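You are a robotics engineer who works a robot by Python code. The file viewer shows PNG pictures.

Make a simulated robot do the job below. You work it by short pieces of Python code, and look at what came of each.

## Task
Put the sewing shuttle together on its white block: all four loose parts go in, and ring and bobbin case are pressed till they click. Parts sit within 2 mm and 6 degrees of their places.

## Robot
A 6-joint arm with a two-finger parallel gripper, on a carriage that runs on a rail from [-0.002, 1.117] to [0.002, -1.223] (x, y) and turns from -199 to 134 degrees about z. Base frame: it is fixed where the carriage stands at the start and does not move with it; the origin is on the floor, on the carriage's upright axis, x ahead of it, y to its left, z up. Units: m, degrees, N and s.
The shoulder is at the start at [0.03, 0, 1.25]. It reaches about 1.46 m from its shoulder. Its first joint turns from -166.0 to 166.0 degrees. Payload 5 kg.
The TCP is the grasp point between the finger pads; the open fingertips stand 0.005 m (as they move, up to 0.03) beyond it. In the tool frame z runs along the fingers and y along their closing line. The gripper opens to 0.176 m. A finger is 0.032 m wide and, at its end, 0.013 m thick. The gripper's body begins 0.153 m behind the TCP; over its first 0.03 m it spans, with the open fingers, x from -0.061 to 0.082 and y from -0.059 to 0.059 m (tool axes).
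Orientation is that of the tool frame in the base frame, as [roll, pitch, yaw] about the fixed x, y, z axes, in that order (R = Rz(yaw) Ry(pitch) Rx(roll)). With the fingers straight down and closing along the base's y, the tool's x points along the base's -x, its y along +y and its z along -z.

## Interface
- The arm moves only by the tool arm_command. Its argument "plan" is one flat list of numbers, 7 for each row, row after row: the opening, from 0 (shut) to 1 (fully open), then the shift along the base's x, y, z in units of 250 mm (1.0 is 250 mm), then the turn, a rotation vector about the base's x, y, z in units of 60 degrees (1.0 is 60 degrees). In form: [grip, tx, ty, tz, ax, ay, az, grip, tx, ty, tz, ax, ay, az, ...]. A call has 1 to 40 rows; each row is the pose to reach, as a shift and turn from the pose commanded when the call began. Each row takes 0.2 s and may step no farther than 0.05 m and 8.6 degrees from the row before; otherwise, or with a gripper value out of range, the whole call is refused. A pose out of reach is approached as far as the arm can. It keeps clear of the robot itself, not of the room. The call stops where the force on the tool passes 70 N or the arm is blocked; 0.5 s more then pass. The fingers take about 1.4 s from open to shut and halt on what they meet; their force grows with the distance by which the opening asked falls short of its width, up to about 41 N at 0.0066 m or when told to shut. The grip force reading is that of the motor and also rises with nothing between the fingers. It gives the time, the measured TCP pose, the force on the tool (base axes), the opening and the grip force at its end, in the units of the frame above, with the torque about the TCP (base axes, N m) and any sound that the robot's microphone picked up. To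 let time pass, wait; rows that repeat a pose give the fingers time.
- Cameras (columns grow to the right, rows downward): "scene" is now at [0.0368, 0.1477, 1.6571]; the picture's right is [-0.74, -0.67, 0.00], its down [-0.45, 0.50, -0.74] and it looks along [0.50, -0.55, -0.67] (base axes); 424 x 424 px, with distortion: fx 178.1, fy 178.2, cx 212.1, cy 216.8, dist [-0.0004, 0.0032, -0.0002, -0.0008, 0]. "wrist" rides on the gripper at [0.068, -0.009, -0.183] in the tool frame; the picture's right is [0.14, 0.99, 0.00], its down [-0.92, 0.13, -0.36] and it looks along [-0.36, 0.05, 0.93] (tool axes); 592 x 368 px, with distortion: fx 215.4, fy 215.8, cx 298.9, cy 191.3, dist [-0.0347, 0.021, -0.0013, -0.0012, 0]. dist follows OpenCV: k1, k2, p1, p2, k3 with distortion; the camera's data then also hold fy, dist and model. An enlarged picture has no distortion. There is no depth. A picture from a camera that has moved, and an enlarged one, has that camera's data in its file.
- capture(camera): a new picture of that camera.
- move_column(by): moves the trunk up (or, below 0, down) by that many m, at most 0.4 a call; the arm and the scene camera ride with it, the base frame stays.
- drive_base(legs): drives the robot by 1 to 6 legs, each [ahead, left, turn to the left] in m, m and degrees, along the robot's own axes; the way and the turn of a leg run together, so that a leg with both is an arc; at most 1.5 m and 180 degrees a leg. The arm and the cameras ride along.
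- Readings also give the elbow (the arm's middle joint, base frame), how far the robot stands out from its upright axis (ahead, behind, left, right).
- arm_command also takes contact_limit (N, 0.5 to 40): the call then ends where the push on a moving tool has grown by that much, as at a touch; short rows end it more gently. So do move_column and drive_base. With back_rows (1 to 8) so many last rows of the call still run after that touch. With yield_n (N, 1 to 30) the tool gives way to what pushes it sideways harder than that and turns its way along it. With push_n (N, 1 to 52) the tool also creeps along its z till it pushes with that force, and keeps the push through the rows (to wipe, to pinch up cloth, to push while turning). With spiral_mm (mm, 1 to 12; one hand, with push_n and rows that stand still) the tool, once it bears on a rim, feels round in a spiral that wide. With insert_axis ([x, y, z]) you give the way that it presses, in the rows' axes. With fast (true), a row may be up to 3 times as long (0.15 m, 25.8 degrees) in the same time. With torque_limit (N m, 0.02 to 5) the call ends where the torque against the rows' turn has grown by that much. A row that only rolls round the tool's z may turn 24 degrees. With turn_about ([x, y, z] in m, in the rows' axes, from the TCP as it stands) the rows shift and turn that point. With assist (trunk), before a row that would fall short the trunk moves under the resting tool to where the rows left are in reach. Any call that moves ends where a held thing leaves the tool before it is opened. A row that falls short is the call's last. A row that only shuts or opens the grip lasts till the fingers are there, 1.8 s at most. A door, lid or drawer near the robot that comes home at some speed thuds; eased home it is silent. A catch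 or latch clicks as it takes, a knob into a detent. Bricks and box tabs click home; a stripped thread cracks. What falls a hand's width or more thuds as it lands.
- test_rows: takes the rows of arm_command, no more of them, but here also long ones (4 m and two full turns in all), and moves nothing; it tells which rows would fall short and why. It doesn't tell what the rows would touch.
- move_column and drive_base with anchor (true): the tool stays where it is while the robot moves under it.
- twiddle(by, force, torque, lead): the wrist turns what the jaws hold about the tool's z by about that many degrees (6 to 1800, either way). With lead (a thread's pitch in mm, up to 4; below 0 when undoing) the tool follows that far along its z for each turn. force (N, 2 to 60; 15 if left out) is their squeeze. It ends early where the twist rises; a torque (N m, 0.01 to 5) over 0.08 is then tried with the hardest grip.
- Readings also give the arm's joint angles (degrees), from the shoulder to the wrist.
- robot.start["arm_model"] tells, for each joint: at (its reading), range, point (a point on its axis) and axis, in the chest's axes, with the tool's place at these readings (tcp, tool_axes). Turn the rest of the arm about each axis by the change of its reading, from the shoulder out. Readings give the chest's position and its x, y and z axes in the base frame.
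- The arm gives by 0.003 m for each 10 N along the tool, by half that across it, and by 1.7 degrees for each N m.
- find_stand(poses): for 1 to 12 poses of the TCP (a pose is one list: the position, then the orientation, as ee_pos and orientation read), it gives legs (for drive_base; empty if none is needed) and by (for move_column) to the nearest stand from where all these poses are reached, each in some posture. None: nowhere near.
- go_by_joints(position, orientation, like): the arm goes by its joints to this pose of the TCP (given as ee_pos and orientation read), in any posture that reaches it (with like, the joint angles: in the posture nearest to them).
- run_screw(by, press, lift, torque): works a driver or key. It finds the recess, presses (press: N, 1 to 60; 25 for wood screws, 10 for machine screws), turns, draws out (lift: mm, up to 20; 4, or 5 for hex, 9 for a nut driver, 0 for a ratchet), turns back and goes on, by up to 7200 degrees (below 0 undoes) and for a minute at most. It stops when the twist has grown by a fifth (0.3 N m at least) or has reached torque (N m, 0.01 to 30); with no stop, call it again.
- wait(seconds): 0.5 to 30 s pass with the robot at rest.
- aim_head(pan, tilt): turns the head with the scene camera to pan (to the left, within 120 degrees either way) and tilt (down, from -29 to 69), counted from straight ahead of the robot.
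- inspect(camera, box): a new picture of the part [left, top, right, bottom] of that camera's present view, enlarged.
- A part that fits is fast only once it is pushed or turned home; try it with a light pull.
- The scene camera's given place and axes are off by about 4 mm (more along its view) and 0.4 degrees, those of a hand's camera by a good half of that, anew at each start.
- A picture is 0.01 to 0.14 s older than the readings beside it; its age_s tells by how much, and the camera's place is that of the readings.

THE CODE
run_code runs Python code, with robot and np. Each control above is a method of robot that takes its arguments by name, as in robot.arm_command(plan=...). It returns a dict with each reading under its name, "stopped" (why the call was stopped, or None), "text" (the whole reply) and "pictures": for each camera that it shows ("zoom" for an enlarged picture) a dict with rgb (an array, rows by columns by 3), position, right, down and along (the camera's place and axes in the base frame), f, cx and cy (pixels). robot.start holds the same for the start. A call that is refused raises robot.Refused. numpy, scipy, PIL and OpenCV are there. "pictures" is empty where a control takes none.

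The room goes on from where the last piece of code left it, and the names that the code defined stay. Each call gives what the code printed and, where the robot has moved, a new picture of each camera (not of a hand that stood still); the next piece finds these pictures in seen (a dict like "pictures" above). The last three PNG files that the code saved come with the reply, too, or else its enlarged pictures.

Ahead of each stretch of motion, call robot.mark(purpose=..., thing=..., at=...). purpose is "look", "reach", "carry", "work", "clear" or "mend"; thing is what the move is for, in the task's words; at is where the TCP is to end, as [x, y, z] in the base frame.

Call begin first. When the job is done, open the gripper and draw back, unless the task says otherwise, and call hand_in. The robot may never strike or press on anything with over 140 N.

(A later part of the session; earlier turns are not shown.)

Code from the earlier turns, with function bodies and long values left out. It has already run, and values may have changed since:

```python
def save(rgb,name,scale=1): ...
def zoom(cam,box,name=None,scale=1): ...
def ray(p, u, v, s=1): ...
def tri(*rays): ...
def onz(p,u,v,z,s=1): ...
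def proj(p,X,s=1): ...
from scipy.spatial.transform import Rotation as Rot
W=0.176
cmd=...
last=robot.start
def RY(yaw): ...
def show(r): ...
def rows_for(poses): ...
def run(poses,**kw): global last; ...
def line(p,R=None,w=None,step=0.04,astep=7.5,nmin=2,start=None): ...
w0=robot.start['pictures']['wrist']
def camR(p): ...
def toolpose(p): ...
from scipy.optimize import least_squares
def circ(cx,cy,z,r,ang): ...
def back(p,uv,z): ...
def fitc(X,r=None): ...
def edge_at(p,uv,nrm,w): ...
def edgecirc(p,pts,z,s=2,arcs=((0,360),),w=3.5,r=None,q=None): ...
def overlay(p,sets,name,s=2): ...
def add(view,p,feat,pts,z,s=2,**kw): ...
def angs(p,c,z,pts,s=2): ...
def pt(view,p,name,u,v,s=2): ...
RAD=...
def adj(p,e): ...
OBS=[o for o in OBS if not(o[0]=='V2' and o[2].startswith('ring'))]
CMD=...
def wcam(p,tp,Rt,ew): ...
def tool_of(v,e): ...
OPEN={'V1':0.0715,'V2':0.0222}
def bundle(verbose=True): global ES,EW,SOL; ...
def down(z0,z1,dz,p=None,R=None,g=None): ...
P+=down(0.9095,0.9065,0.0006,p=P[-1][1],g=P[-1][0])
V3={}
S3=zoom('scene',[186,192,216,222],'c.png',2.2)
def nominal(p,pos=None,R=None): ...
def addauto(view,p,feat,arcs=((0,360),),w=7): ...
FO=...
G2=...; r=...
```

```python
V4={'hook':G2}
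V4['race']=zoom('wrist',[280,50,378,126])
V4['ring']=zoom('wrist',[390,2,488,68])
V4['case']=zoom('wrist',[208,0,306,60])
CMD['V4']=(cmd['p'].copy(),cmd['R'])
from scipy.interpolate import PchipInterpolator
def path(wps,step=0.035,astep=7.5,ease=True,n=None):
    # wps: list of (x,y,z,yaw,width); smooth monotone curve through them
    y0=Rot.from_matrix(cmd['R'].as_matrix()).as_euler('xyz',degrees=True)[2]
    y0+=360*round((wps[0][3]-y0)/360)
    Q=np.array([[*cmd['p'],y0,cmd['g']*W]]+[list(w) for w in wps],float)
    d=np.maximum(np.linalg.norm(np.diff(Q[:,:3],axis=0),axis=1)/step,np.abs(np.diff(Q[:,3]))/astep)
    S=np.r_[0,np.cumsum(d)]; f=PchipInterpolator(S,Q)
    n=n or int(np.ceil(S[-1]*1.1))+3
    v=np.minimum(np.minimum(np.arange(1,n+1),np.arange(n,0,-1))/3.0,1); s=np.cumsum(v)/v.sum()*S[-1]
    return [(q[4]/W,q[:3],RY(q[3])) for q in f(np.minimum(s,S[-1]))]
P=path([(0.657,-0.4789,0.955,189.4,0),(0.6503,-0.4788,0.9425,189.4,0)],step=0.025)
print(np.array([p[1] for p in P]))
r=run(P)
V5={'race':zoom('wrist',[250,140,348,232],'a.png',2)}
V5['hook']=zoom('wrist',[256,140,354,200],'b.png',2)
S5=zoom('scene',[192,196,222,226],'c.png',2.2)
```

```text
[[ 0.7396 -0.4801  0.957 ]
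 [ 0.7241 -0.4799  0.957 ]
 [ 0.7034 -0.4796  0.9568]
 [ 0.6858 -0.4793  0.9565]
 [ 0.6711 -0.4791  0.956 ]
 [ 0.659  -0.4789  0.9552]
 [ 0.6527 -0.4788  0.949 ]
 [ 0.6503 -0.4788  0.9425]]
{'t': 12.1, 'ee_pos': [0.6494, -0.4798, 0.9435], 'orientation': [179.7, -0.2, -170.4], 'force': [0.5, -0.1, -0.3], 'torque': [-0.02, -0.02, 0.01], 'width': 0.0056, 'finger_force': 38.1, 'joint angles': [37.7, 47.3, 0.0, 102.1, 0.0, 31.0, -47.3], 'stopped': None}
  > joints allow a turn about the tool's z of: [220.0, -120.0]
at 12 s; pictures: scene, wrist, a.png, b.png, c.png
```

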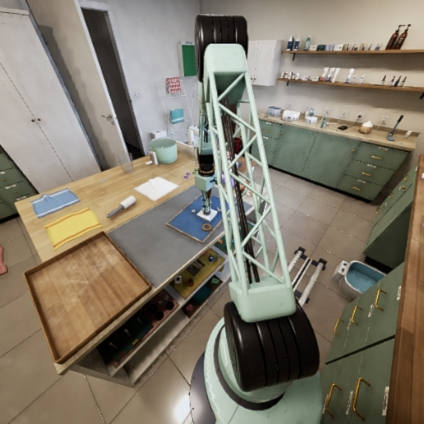

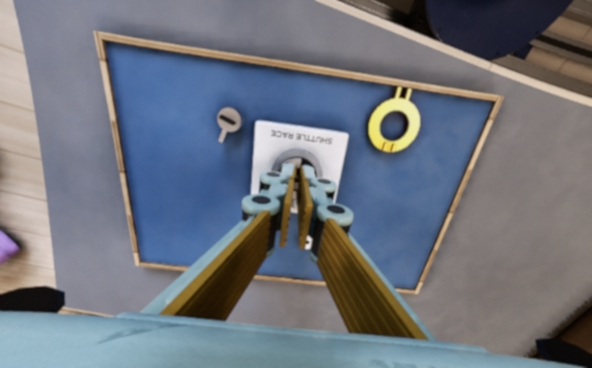

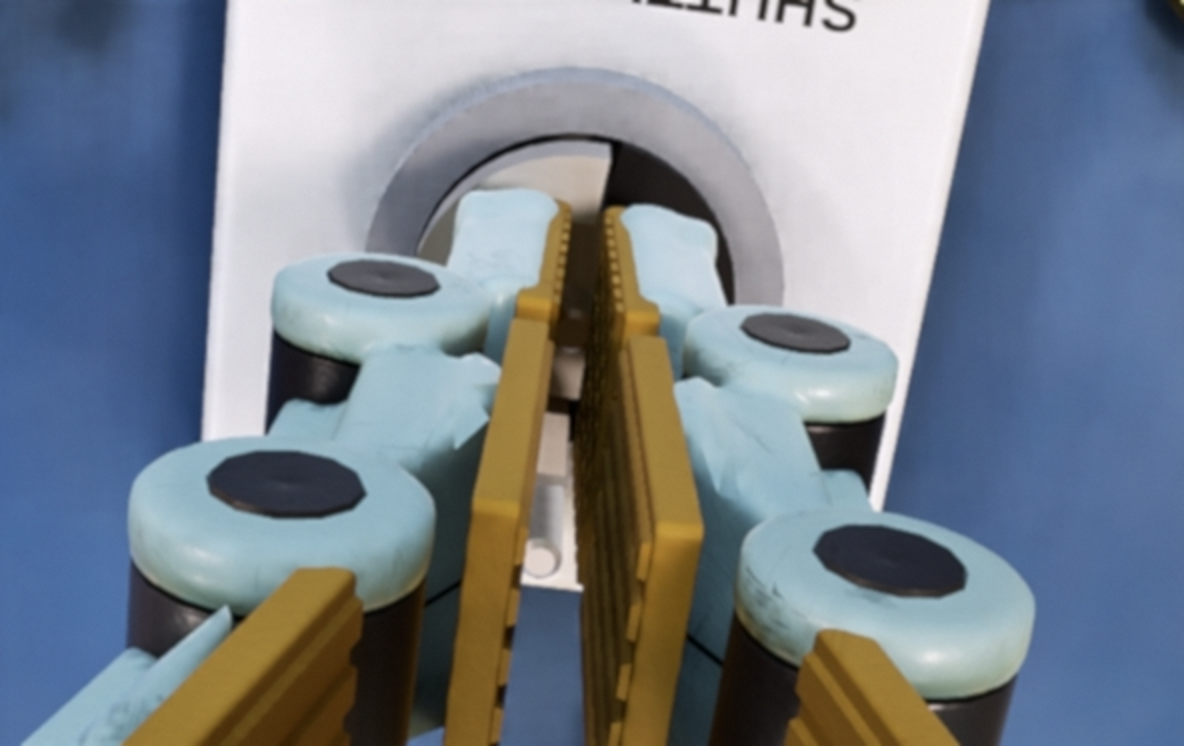

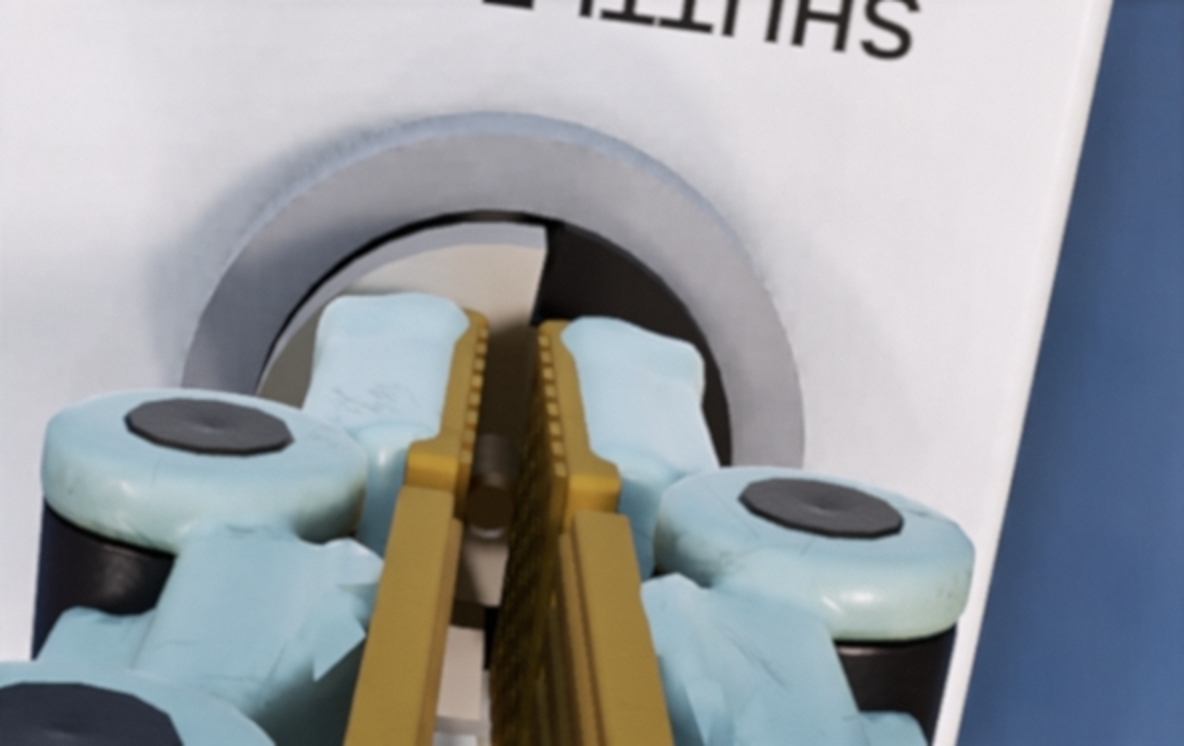

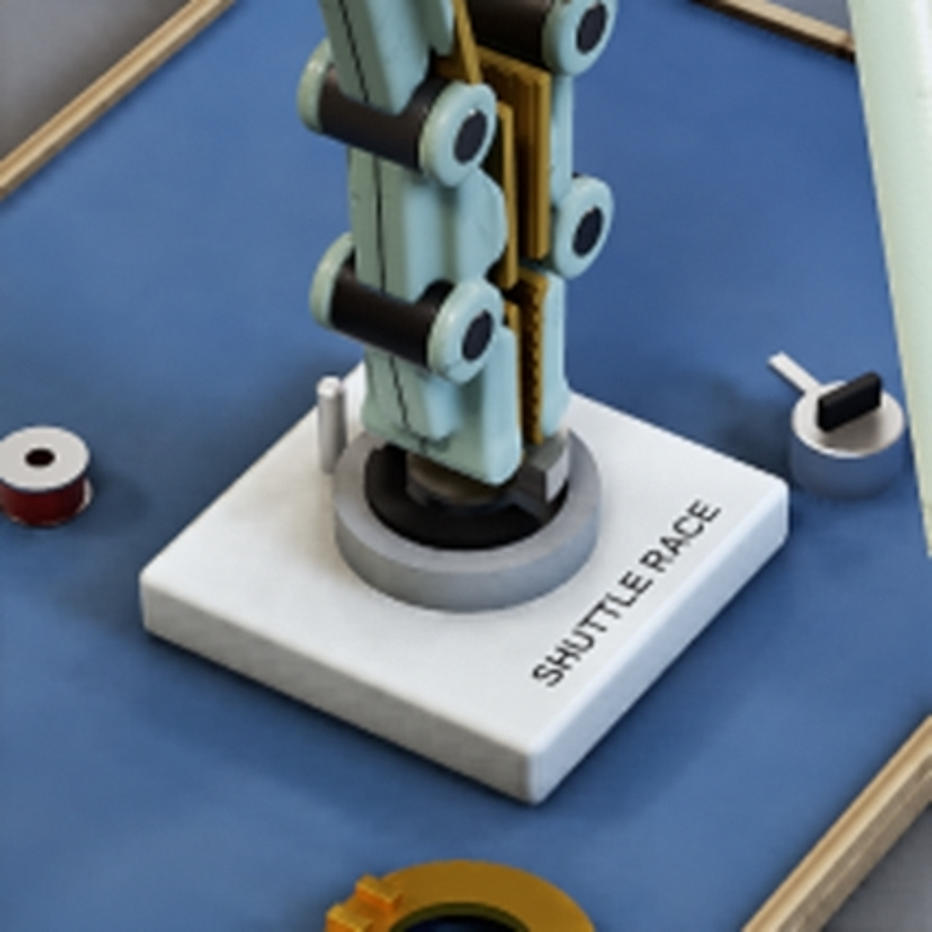

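```python
V5['ring']=zoom('wrist',[346,82,444,160])
V5['case']=zoom('wrist',[180,94,278,154])
CMD['V5']=(cmd['p'].copy(),cmd['R'])
addauto('V4',V4['race'],'race_o',((-110,-10),(70,220)))
addauto('V4',V4['race'],'race_i',((-120,15),))
addauto('V4',V4['hook'],'bob_o')
addauto('V4',V4['hook'],'bob_i')
addauto('V4',V4['ring'],'ring_i',((30,330),))
addauto('V4',V4['ring'],'ring_o',((-130,-20),(30,130)))
addauto('V5',V5['ring'],'ring_i',((30,330),))
addauto('V5',V5['ring'],'ring_o',((-150,-20),(40,170)))
addauto('V5',V5['hook'],'race_i',((-178,-112),))
addauto('V5',V5['hook'],'race_o',((-135,-112),))
pt('V5',V5['race'],'pin',541,559)
bundle()
def T(v): return tool_of(v,SOL['v'+v])
tp3,R3=T('V3'); hk=R3.T@(SOL['chook']-[0,0,0.009]-tp3); hk[1]+=0.0001
tp5,R5=T('V5'); print('hook in tool',hk,'hook bottom - race',(tp5+R5@hk-SOL['crace'])*1e3)
```

```text
V4 race_o [ 1.14  0.42 -0.06] 55 0.02
V4 race_i [ 1.1   0.37 -0.06] 34 0.019
V4 bob_o [ 0.86  0.37 -0.03] 80 0.02
V4 bob_i [ 0.87  0.38 -0.02] 89 0.002
V4 ring_i [ 1.37  0.19 -0.  ] 75 0.016
V4 ring_o [ 1.35  0.2  -0.11] 49 0.019
V5 ring_i [ 0.85 -0.3  -0.06] 75 0.02
V5 ring_o [ 0.89 -0.32 -0.17] 66 0.025
V5 race_i [-1.73 -0.64 -2.37] 12 0.029
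V5 race_o [-16.73 -23.92 -27.02] 5 0.024
cost 31.363147971129052 2258
ew [ 1.67  0.86  1.4   3.52 -0.82  1.22] +- [0.4  0.85 1.99 1.52 1.78 1.65]
es [ 0.71 -0.67  3.04 -1.63  0.19 -2.45] +- [2.27 2.45 2.58 2.39 1.97 2.71]
vV0 [-0.06 -0.03 -0.09 -0.97  0.42  0.56] +- [0.58 0.57 0.57 1.58 1.56 1.35]
vV1 [-0.06 -0.19 -0.74 -0.1  -0.85 -0.3 ] +- [0.29 0.3  0.31 1.52 1.33 0.94]
vV2 [ 0.65  0.35 -0.03 -0.14  0.67 -0.7 ] +- [0.29 0.29 0.3  1.74 1.63 1.04]
vV3 [ 0.46  0.21  0.2  -0.02  0.14 -0.56] +- [0.29 0.29 0.31 1.8  1.7  1.14]
vV4 [-0.65 -0.37  0.39 -0.71  0.25 -0.39] +- [0.29 0.29 0.32 1.64 1.39 0.95]
vV5 [-0.34  0.1   0.25  1.08  1.08  0.72] +- [0.3  0.31 0.41 1.79 1.86 1.23]
crace [ 650.64 -478.71  902.94] +- [0.4 0.3 2.2]
cring [ 570.54 -391.81  881.64] +- [0.46 0.39 2.19]
cbob [ 737.94 -437.2   885.83] +- [0.39 0.32 2.28]
chook [ 748.4  -480.08  883.36] +- [0.42 0.34 2.37]
chookb [ 748.4  -480.11  876.38] +- [0.41 0.36 2.34]
rrace_o [27.98] +- [0.06]
rrace_i [21.32] +- [0.05]
rring_o [28.06] +- [0.05]
rring_i [16.29] +- [0.04]
rbob_o [10.31] +- [0.04]
rbob_i [3.11] +- [0.02]
rhook_o [20.98] +- [0.1]
rhook_b [12.94] +- [0.13]
pdrv_i1 [ 637.12 -478.42  905.63] +- [0.42 0.33 2.23]
pdrv_o1 [ 629.41 -478.4   906.01] +- [0.45 0.34 2.31]
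pdrv_o2 [ 670.51 -471.52  905.94] +- [0.41 0.32 2.25]
phend1 [ 768.49 -474.34  883.77] +- [0.61 0.35 2.59]
phend2 [ 727.26 -481.88  883.77] +- [0.45 0.32 2.53]
ppin [ 683.92 -472.77  914.41] +- [0.4  0.31 2.24]
pstud [ 748.18 -480.1   888.44] +- [0.47 0.32 2.44]
fx [15.66] +- [0.1]
fV1 [36.35 24.33] +- [0.23 2.32]
fV2 [11.18 24.07] +- [0.12 2.34]
fV3 [ 6.53 23.37] +- [0.12 2.34]
hook in tool [-0.     -0.      0.0345] hook bottom - race [-0.6955  0.042   5.2607]
at 12 s; pictures: 048_zoom.png, 049_zoom.png
```

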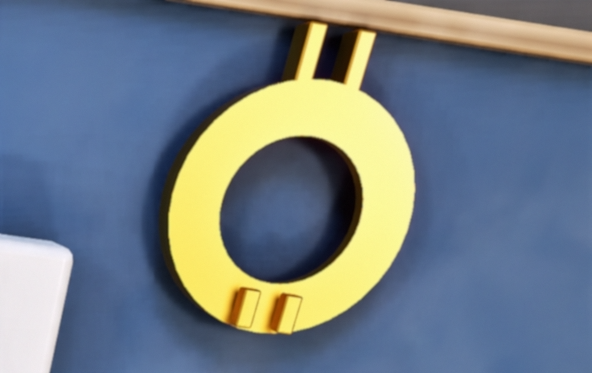

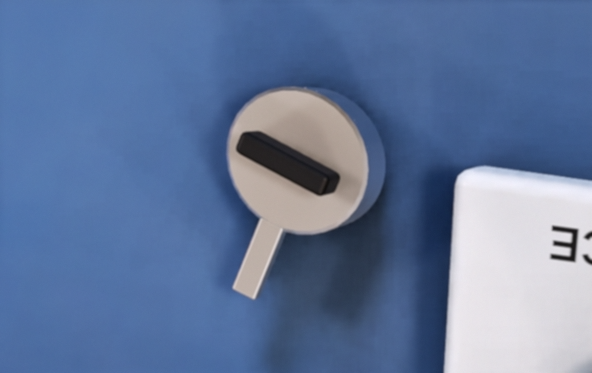

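```python
OBS=[o for o in OBS if not(o[0]=='V5' and o[2].startswith('race'))]
def solved(v,p): return wcam(p,*T(v),EW)
def edges_pred(q,c,rad,arcs,w=3,da=3.):
    ang=np.concatenate([np.arange(a0,a1,da) for a0,a1 in arcs])
    uv=proj(q,circ(*c,rad,ang)); tg=proj(q,circ(*c,rad,ang+.5))-uv
    n=np.c_[tg[:,1],-tg[:,0]];n/=np.linalg.norm(n,axis=1)[:,None]
    return edge_at(q,uv,n,w)
def addfix(view,p,feat,arcs,w=3,q=None):
    c=SOL['c'+RAD[feat][0]];rad=SOL['r'+feat][0];q=q or solved(view,p)
    e=edges_pred(q,c,rad,arcs,w)
    print(view,feat,np.round((np.linalg.norm(back(q,e,c[2])[:,:2]-c[:2],axis=1)-rad)*1e3,2))
    OBS.append((view,p,feat,e))
addfix('V5',V5['hook'],'race_i',((-178,-105),))
addfix('V5',V5['hook'],'race_o',((-118,-100),(102,122)))
bundle(False)
tp3,R3=T('V3'); hk=R3.T@(SOL['chook']-[0,0,0.009]-tp3); hk[1]+=0.0001
tp5,R5=T('V5'); print(SOL['vV5']*1e3,'hook bottom - race',(tp5+R5@hk-SOL['crace'])*1e3)
q=solved('V5',V5['hook']);A=np.arange(0,360,3.)
hb=tp5+R5@hk
overlay(V5['hook'],[proj(q,circ(*SOL['crace'],0.02132,A)),proj(q,circ(*SOL['crace'],0.028,A)),proj(q,circ(*hb,0.021,A[60:])),proj(q,circ(*(hb+[0,0,0.009]),0.021,A[60:]))],'a.png')
```

```text
V5 race_i [ 0.02 -0.02  0.    0.    0.    0.02 -0.02 -0.07 -0.09 -0.1  -0.16 -0.12
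 -0.14 -0.17 -0.16 -0.19 -0.19 -0.19 -0.19 -0.21 -0.19 -0.17 -0.19 -0.16
 -0.16]
V5 race_o [-0.26 -0.24 -0.27 -0.29 -0.24 -0.33  0.05  0.27  0.29  0.27  0.23  0.26
  0.23]
[-0.3846 -0.109   0.4988  1.1045  1.2595 -0.2092] hook bottom - race [-0.7556 -0.2228  5.5785]
at 12 s; pictures: a.png
```

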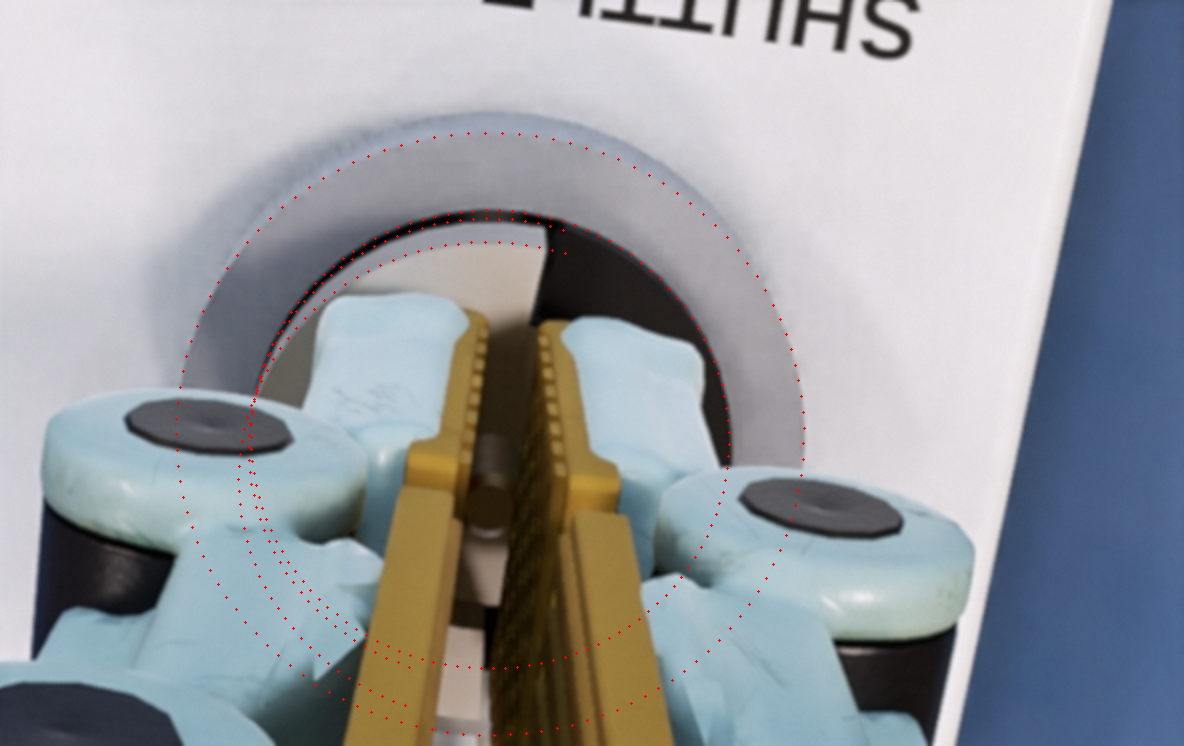

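```python
import re
def run(poses,**kw):
    global last
    p0=cmd['p'].copy()
    r=robot.arm_command(plan=rows_for(poses),**kw)
    g,p,R=poses[-1]
    if r['stopped']:
        m=re.search(r'row (\d+)',r['stopped'])
        if m:
            i=int(m.group(1))-1; g,p,R=poses[i]; p=(np.array(p)+(poses[i-1][1] if i else p0))/2
    cmd.update(p=np.array(p,float),R=R,g=g)
    last=r; show(r); print('cmd',cmd['p'])
    return r
robot.mark(purpose='carry',thing='shuttle hook',at=[0.6509,-0.4786,0.931])
p=np.array([0.6509,-0.4786,0.9415])
P=[(0,p,cmd['R'])]+down(0.9415,0.9300,0.001,p=p)
r=run(P,contact_limit=4)
V6={'hook':zoom('wrist',[256,140,354,200],'b.png',2)}
S6=zoom('scene',[192,196,222,226],'c.png',2.2)
```

```text
{'t': 15.3, 'ee_pos': [0.6516, -0.4796, 0.9334], 'orientation': [-179.8, 0.0, -170.4], 'force': [-1.4, 0.4, -0.1], 'torque': [-0.02, -0.04, -0.01], 'width': 0.0056, 'finger_force': 38.2, 'joint angles': [37.6, 47.9, 0.0, 102.5, -0.3, 29.5, -47.0], 'stopped': "stopped in row 13: the force on the tool changed by as much as was asked; the commanded pose now lies on the row's line, as far along as the tool got"}
  > joints allow a turn about the tool's z of: [220.0, -120.0]
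  > stopped in row 13: the force on the tool changed by as much as was asked; the commanded pose now lies on the row's line, as far along as the tool got
cmd [ 0.6509 -0.4786  0.9305]
at 15 s; pictures: scene, wrist, b.png, c.png
```

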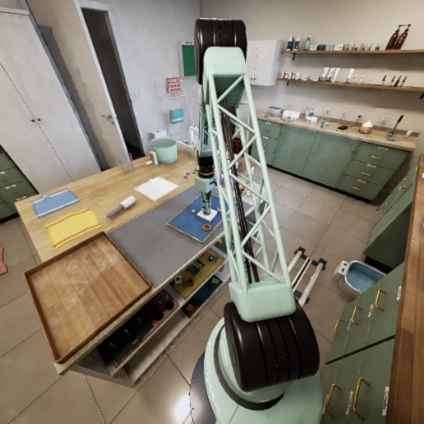

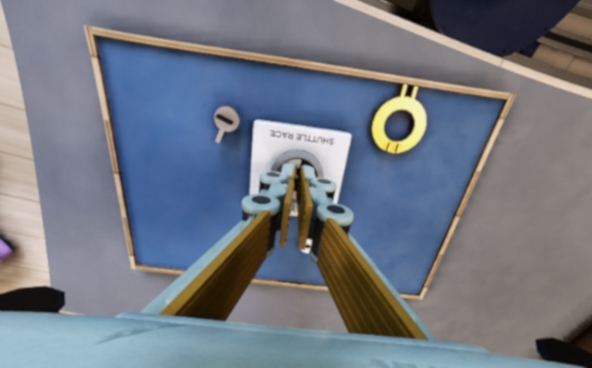

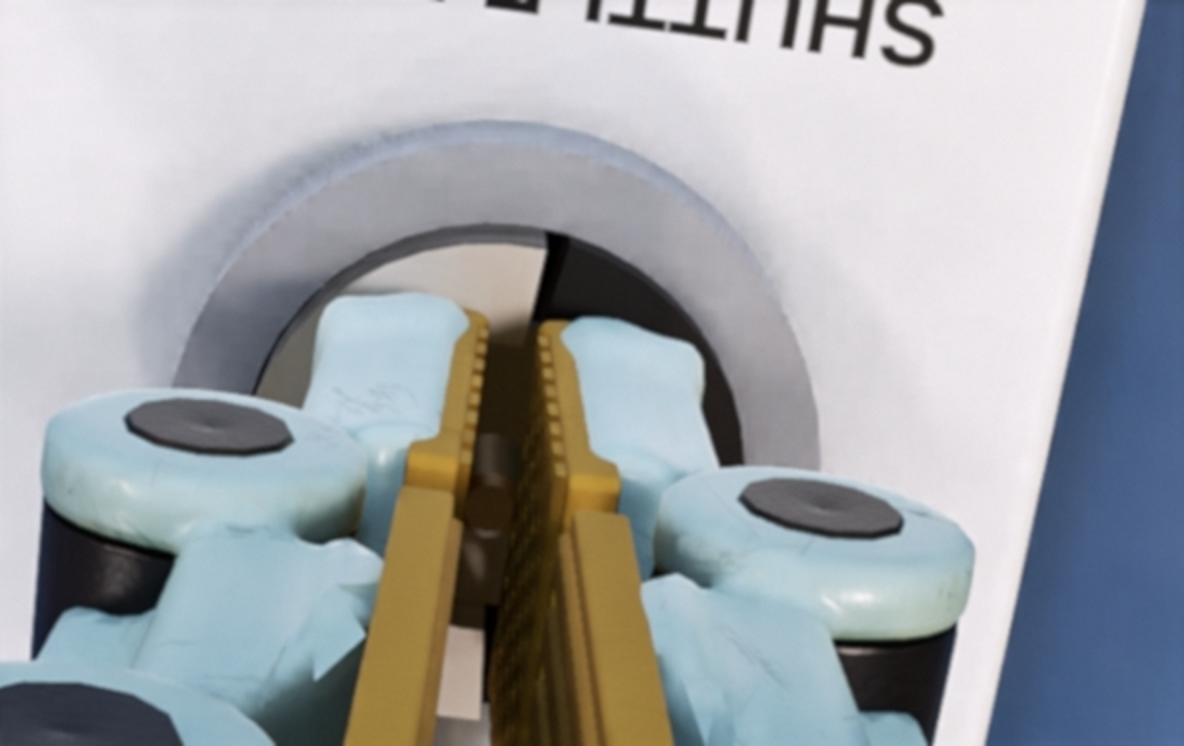

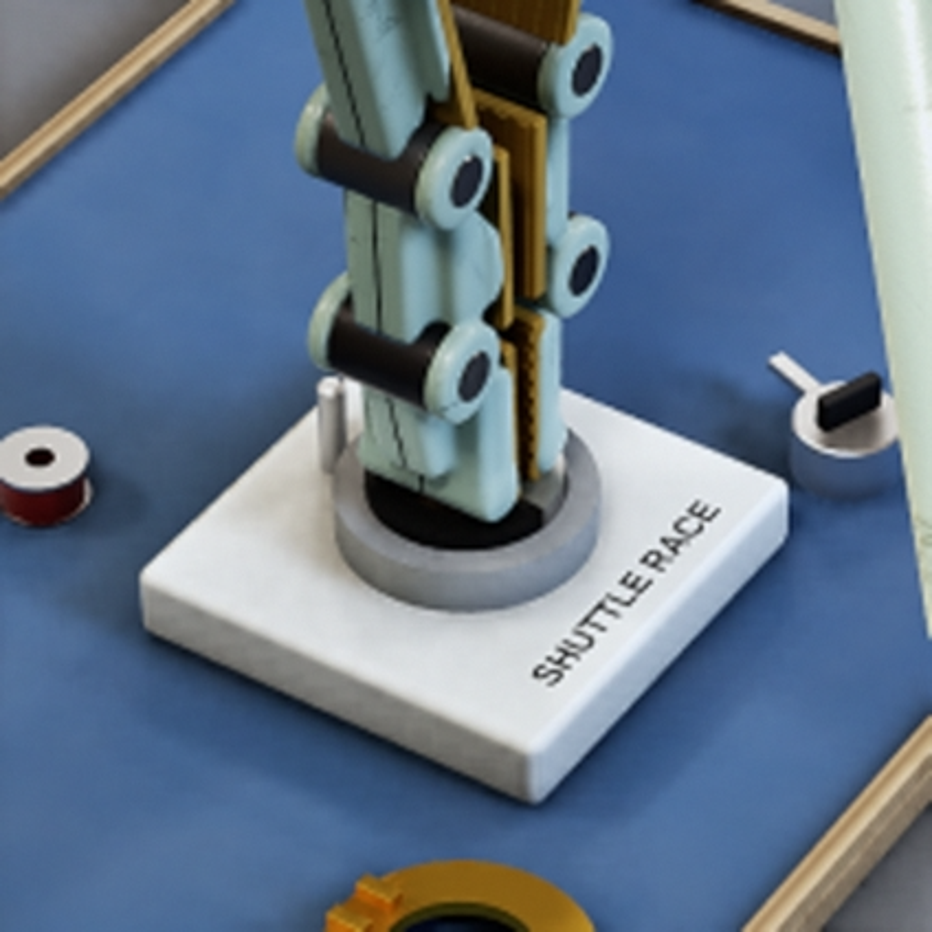

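```python
def localize(items,pts=(),pos=None,R=None,w0=7,sig=(0.001,0.002),verbose=True):
    # items: (pic, centre, radius, arcs); pts: (pic, X, uv(scale 2))
    pos=cmd['p'].copy() if pos is None else np.array(pos); R=cmd['R'] if R is None else R
    e=np.zeros(6)
    def TT(e): return pos+e[:3]*1e-3,(Rot.from_rotvec(e[3:]*1e-3)*R).as_matrix()
    for w in (w0,3,2.5):
        E=[edges_pred(wcam(p,*TT(e),EW),c,rad,arcs,w) for p,c,rad,arcs in items]
        def res(e):
            out=[]
            for (p,c,rad,arcs),ed in zip(items,E):
                if len(ed)==0: continue
                x=(np.linalg.norm(back(wcam(p,*TT(e),EW),ed,c[2])[:,:2]-c[:2],axis=1)-rad)/0.00012
                out.append(np.sign(x)*np.sqrt(np.log1p(x*x)))
            for p,X,uv in pts: out.append((proj(wcam(p,*TT(e),EW),X,2)[0]-uv)/1.5)
            out.append(e*1e-3/np.repeat(sig,3)); return np.concatenate(out)
        s=least_squares(res,e); e=s.x
    if verbose: print('pose err mm/mrad',np.round(e,2),'rms',round(float(np.sqrt(np.mean(s.fun**2))),2),[len(x) for x in E])
    return TT(e)
def zoomat(X,name=None,half=(49,30),pos=None):
    u,v=proj(nominal(w0,pos),X)[0]; u=int(np.clip(round(u),half[0],592-half[0])); v=int(np.clip(round(v),half[1],368-half[1]))
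    return zoom('wrist',[u-half[0],v-half[1],u+half[0],v+half[1]],name,2)
RC=SOL['crace'].copy(); RG=SOL['cring'].copy(); BB=SOL['cbob'].copy(); PIN=SOL['ppin'].copy()
print(RC,RG,BB,PIN)
V6['ring']=zoomat(RG-[0.005,0,0],'a.png',(49,40))
T6=localize([(V6['hook'],RC,0.02132,((-178,-105),)),(V6['hook'],RC,0.028,((-118,-100),(102,122))),(V6['ring'],RG,0.01629,((30,330),)),(V6['ring'],RG,0.02806,((-150,-20),(40,170)))],pos=[0.6509,-0.4786,0.932])
print(T6[0],'hook bottom - race top',(T6[0]+T6[1]@hk-RC)*1e3)
```

```text
[ 0.6506 -0.4786  0.9031] [ 0.5705 -0.3918  0.8818] [ 0.738  -0.4371  0.886 ] [ 0.6839 -0.4728  0.9147]
pose err mm/mrad [ 0.19  0.04 -0.08 -2.92 -0.02  1.18] rms 0.34 [25, 13, 100, 88]
[ 0.6511 -0.4786  0.9319] hook bottom - race top [ 0.4676 -0.0167 -5.5011]
at 15 s; pictures: a.png
```

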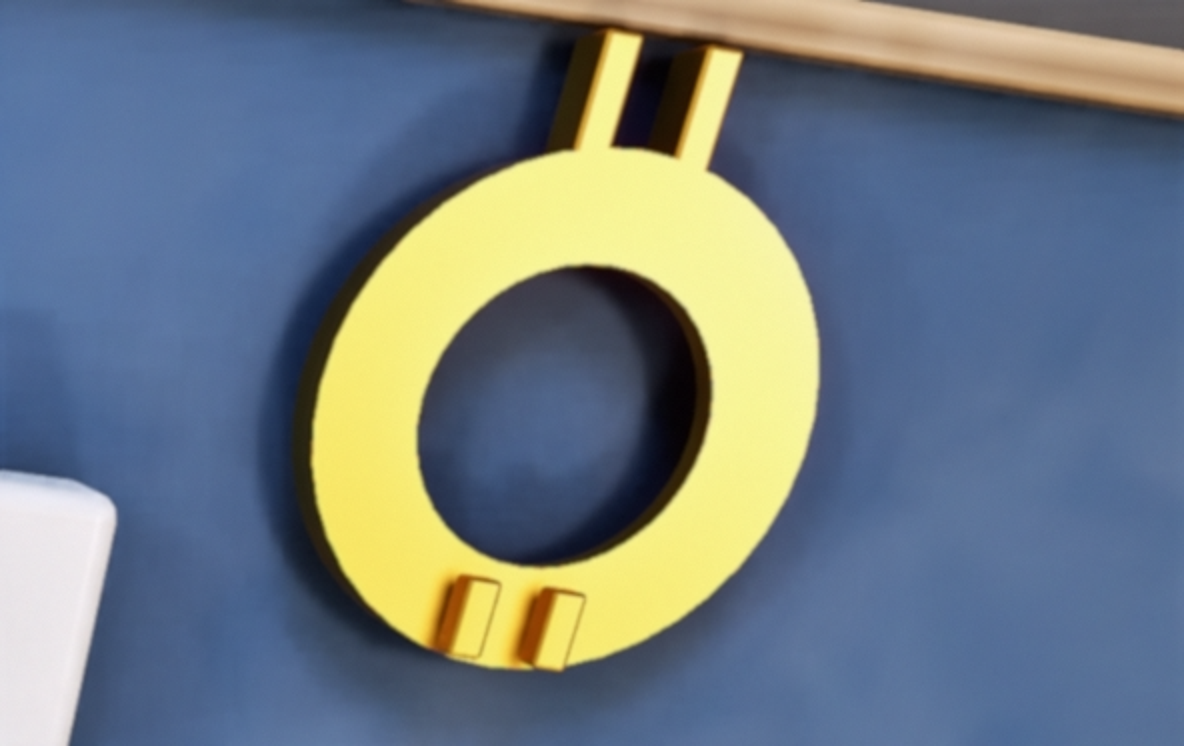

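```python
cmd['p'][2]=0.9315
robot.mark(purpose='clear',thing='shuttle hook',at=[0.6509,-0.4786,0.95])
r=run([(0.014/W,cmd['p'].copy(),cmd['R'])])
robot.mark(purpose='reach',thing='bobbin',at=[0.7376,-0.4373,0.906])
P=path([(0.6515,-0.4783,0.948,189.4,0.018),(0.69,-0.460,0.958,189.4,0.032),(0.735,-0.4385,0.942,189.4,0.032),(0.7376,-0.4373,0.918,189.4,0.032),(0.7376,-0.4373,0.906,189.4,0.032)],step=0.018)
print(np.array([p[1] for p in P]))
r=run(P)
V7={'bob':zoom('wrist',[250,150,348,210],'a.png',2)}
V7['race']=zoomat(RC+[0.003,0,0],'b.png',(52,52))
S7=zoom('scene',[186,192,216,222],'c.png',2.2)
```

```text
{'t': 15.9, 'ee_pos': [0.6516, -0.4797, 0.9336], 'orientation': [-179.8, 0.0, -170.4], 'force': [-0.1, -0.1, -0.6], 'torque': [-0.05, 0.01, -0.01], 'width': 0.014, 'finger_force': 0.1, 'joint angles': [37.6, 47.9, 0.0, 102.5, -0.3, 29.5, -47.0], 'stopped': None}
  > mean force: [0.21, 0.24, 0.43]
  > joints allow a turn about the tool's z of: [220.0, -120.0]
cmd [ 0.6509 -0.4786  0.9315]
[[ 0.651  -0.4786  0.937 ]
 [ 0.6513 -0.4784  0.9463]
 [ 0.6558 -0.4762  0.952 ]
 [ 0.6687 -0.4701  0.9557]
 [ 0.684  -0.4629  0.9578]
 [ 0.697  -0.4567  0.9576]
 [ 0.7115 -0.4497  0.9549]
 [ 0.7249 -0.4433  0.9502]
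 [ 0.7337 -0.4391  0.9442]
 [ 0.7364 -0.4378  0.9347]
 [ 0.7376 -0.4373  0.9196]
 [ 0.7376 -0.4373  0.9105]
 [ 0.7376 -0.4373  0.906 ]]
{'t': 19.0, 'ee_pos': [0.7371, -0.4379, 0.9059], 'orientation': [180.0, -0.1, -170.4], 'force': [0.3, 0.1, -0.9], 'torque': [-0.07, 0.02, -0.01], 'width': 0.031, 'finger_force': 0.1, 'joint angles': [31.8, 52.3, 0.0, 95.2, -0.1, 32.6, -41.3], 'stopped': None}
  > joints allow a turn about the tool's z of: [210.0, -130.0]
cmd [ 0.7376 -0.4373  0.906 ]
at 19 s; pictures: scene, wrist, a.png, b.png, c.png
```

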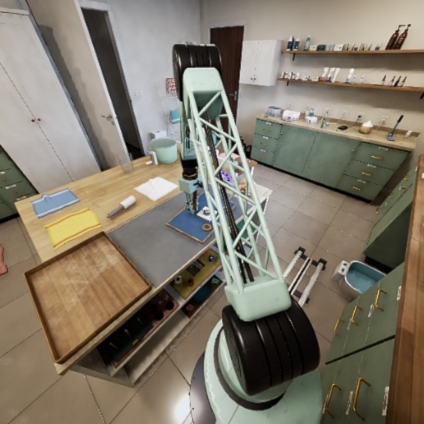

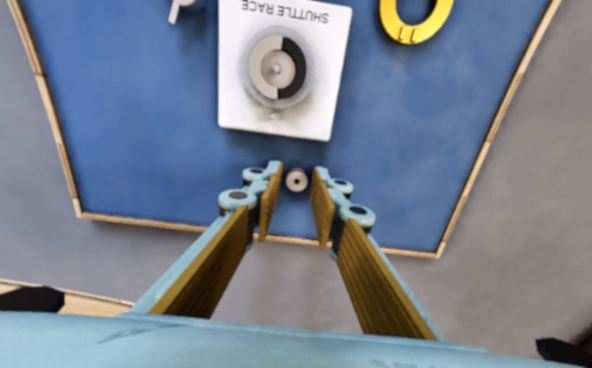

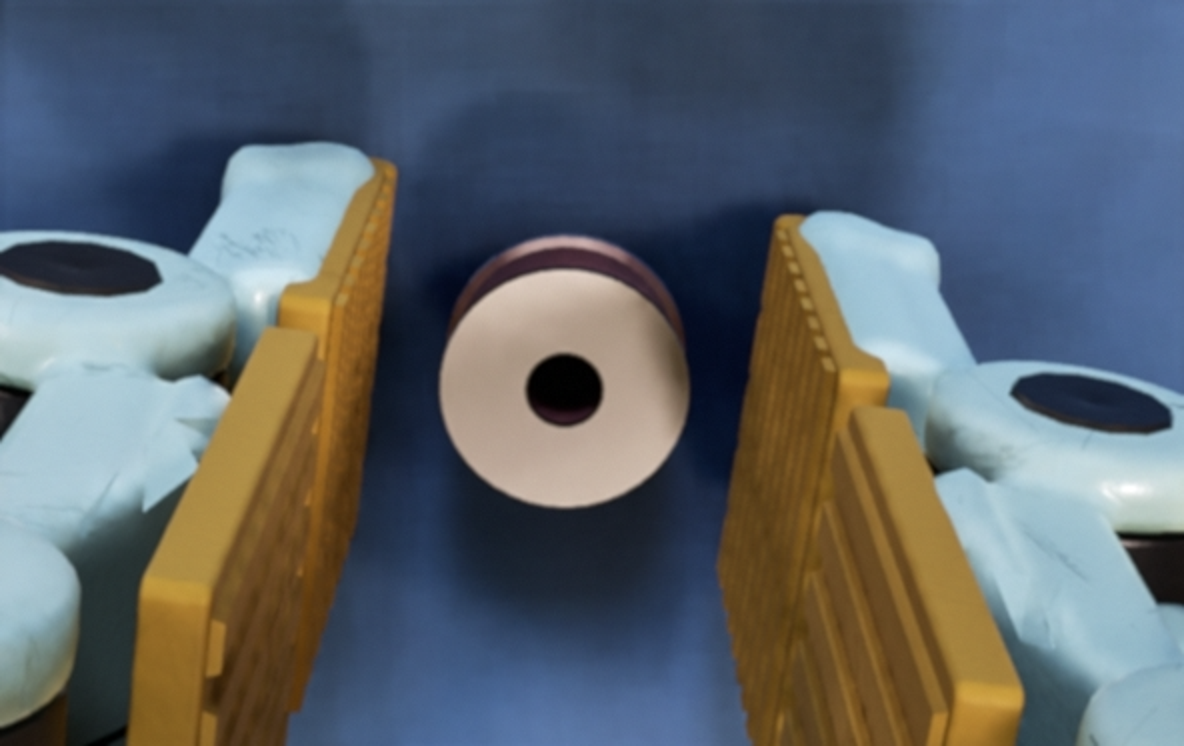

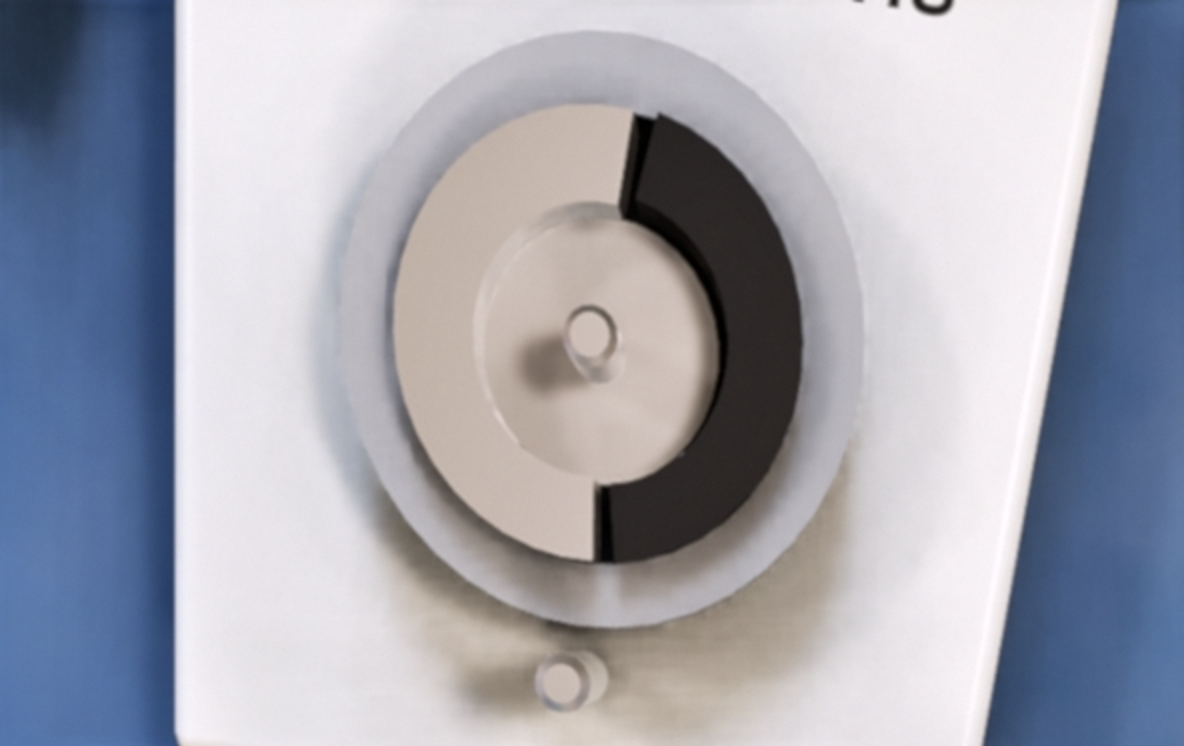

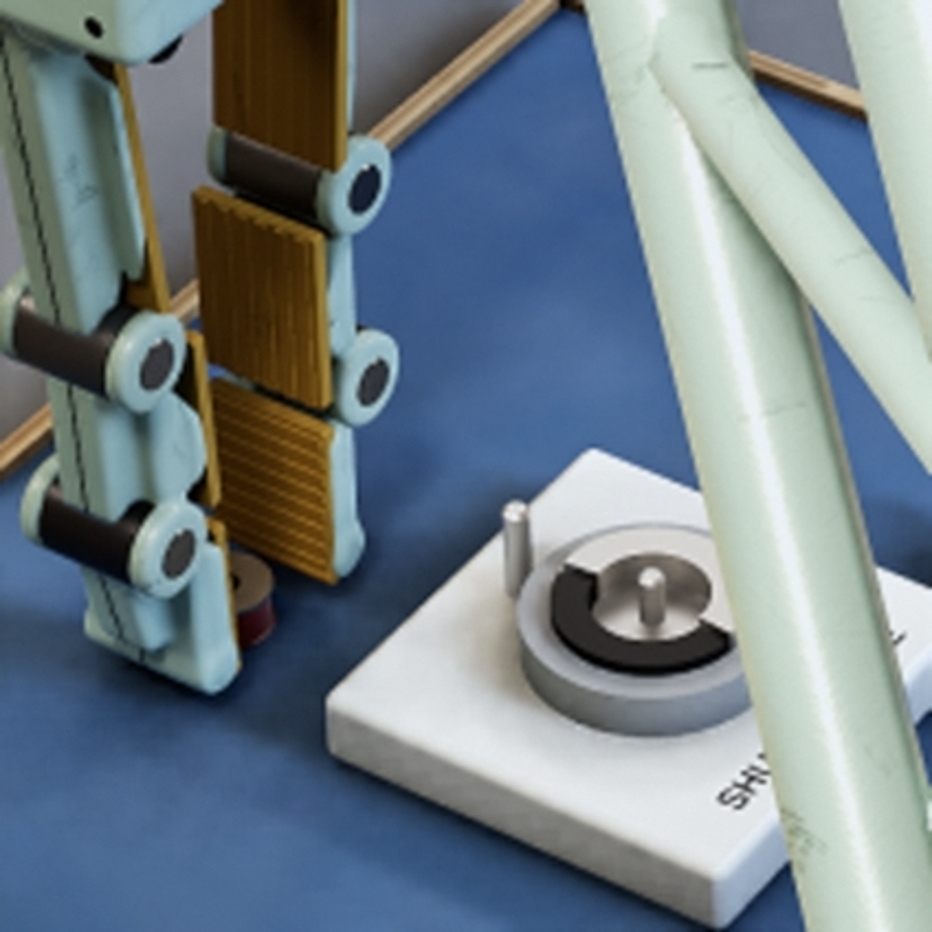

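```python
T7=localize([(V7['race'],RC,0.028,((-70,-10),(30,70),(130,230))),(V7['bob'],BB,0.01031,((0,360),)),(V7['bob'],BB,0.00311,((0,360),))],pts=[(V7['race'],PIN,(560,682))])
q=wcam(V7['race'],*T7,EW)
print('tool',T7[0],'bobbin in tool',T7[1].T@(BB-T7[0])*1e3)
STUD=onz(q,590,334,RC[2]+0.008,2); print('stud',STUD,(STUD-RC)*1e3)
print('stud tri',tri(ray(q,590,334,2),ray(adj(S7,ES),652,574,2.2)))
qq,e,m=edgecirc(q,None,RC[2]+0.003,q=[RC[0],RC[1],0.021],arcs=((-170,10),),r=0.02098); print('hook',(qq[:2]-RC[:2])*1e3,m)
angs(q,qq[:2],RC[2]+0.003,[(634,109),(593,560)])
angs(q,RC[:2],RC[2]+0.003,[(657,111),(612,563)])
qb=wcam(V7['bob'],*T7,EW)
for z in (0.874,0.875,0.876): print(z,np.linalg.norm(onz(qb,570,234,z,2)[:2]-BB[:2]))
r=run([(0.016/W,cmd['p'].copy(),cmd['R'])])
G=zoom('wrist',[250,150,348,210],'a.png',2)
```

```text
pose err mm/mrad [ 0.12 -0.17  0.48 -1.36  0.61  0.64] rms 0.34 [68, 120, 120]
tool [ 0.7377 -0.4375  0.9065] bobbin in tool [-0.3041  0.303  20.4813]
stud [ 0.6509 -0.4791  0.9111] [ 0.2114 -0.4912  8.    ]
stud tri (array([ 0.651 , -0.479 ,  0.9124]), [0.0001, 0.0001])
hook [ 0.2814 -0.6872] 0.020007097396933238
(634, 109) -175.96 21.18
(593, 560) 15.46 21.05
(657, 111) 179.81 21.38
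(612, 563) 19.09 21.41
0.874 0.010019049676239813
0.875 0.010286548148145648
0.876 0.010554047570944261
{'t': 19.8, 'ee_pos': [0.7384, -0.4386, 0.9073], 'orientation': [180.0, -0.1, -170.4], 'force': [0.1, 0.6, -0.3], 'torque': [0.01, -0.04, 0.03], 'width': 0.0195, 'finger_force': 16.0, 'joint angles': [31.8, 52.2, 0.0, 95.2, -0.1, 32.6, -41.2], 'stopped': None}
  > mean force: [-0.25, -0.14, 0.3]
  > joints allow a turn about the tool's z of: [210.0, -130.0]
cmd [ 0.7376 -0.4373  0.906 ]
at 20 s; pictures: scene, wrist, a.png
```

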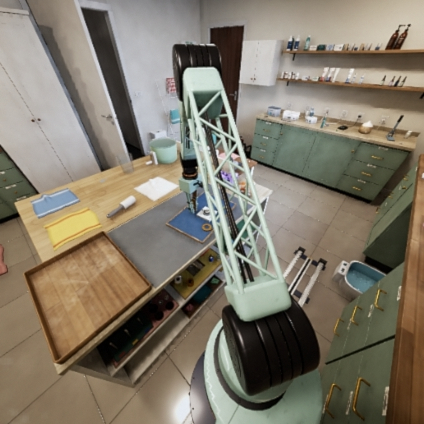

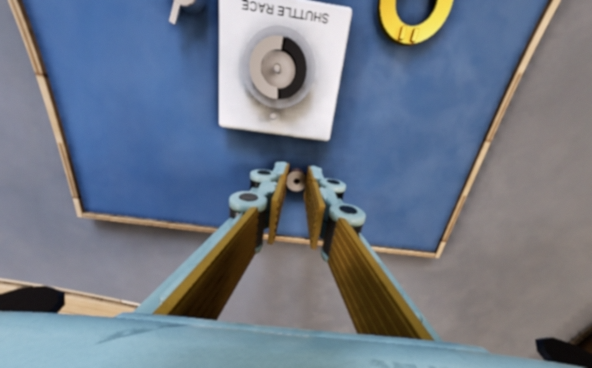

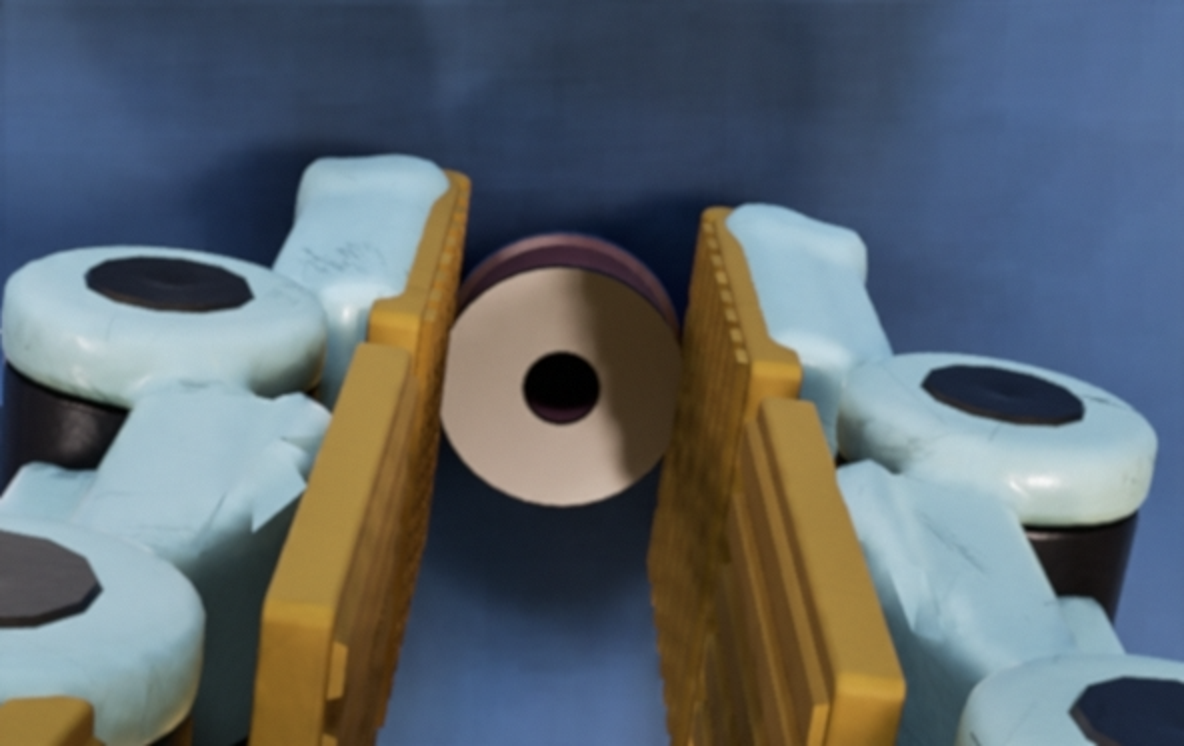

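```python
robot.mark(purpose='carry',thing='bobbin',at=[0.6509,-0.479,0.9305])
P=path([(0.7372,-0.4375,0.925,189.4,0.016),(0.722,-0.445,0.952,189.4,0.016),(0.69,-0.460,0.96,189.4,0.016),(0.654,-0.4775,0.956,189.4,0.016),(0.6509,-0.479,0.951,189.4,0.016)],step=0.02)
P+=down(0.951,0.9455,0.003,p=P[-1][1])
r=run(P)
V8={'bob':zoom('wrist',[250,144,348,204],'a.png',2)}
V8['ring']=zoomat(RG-[0.005,0,0],None,(49,40))
S8=zoom('scene',[192,196,222,226],'c.png',2.2)
def ringitems(p): return [(p,RG,0.01629,((30,330),)),(p,RG,0.02806,((-150,-20),(40,170)))]
T8=localize([(V8['bob'],RC,0.02132,((-178,-150),)),(V8['bob'],RC,0.028,((-118,-100),(102,122)))]+ringitems(V8['ring']))
q=wcam(V8['bob'],*T8,EW)
zb=T8[0][2]-0.0205
qq,e,m=edgecirc(q,None,zb,q=[*T8[0][:2],0.0031]); print('bobbin-stud',(qq[:2]-STUD[:2])*1e3,qq[2],m,zb-0.011)
overlay(V8['bob'],[proj(q,circ(*RC,0.02132,A)),proj(q,circ(*RC,0.028,A)),e],'b.png')
```

```text
{'t': 22.7, 'ee_pos': [0.6494, -0.4791, 0.9461], 'orientation': [180.0, -0.1, -170.4], 'force': [0.9, -0.4, -0.7], 'torque': [0.02, 0.01, -0.02], 'width': 0.0195, 'finger_force': 16.0, 'joint angles': [37.7, 46.9, 0.0, 102.3, -0.2, 30.8, -47.2], 'stopped': None}
  > joints allow a turn about the tool's z of: [220.0, -120.0]
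cmd [ 0.6509 -0.479   0.9455]
pose err mm/mrad [-0.28 -0.06  0.36 -2.42  1.1   0.3 ] rms 0.3 [10, 13, 100, 88]
bobbin-stud [-0.1161  0.0868] 0.0031916733108127973 0.01837552324210649 0.9143610678559873
at 23 s; pictures: scene, wrist, a.png, c.png, b.png
```

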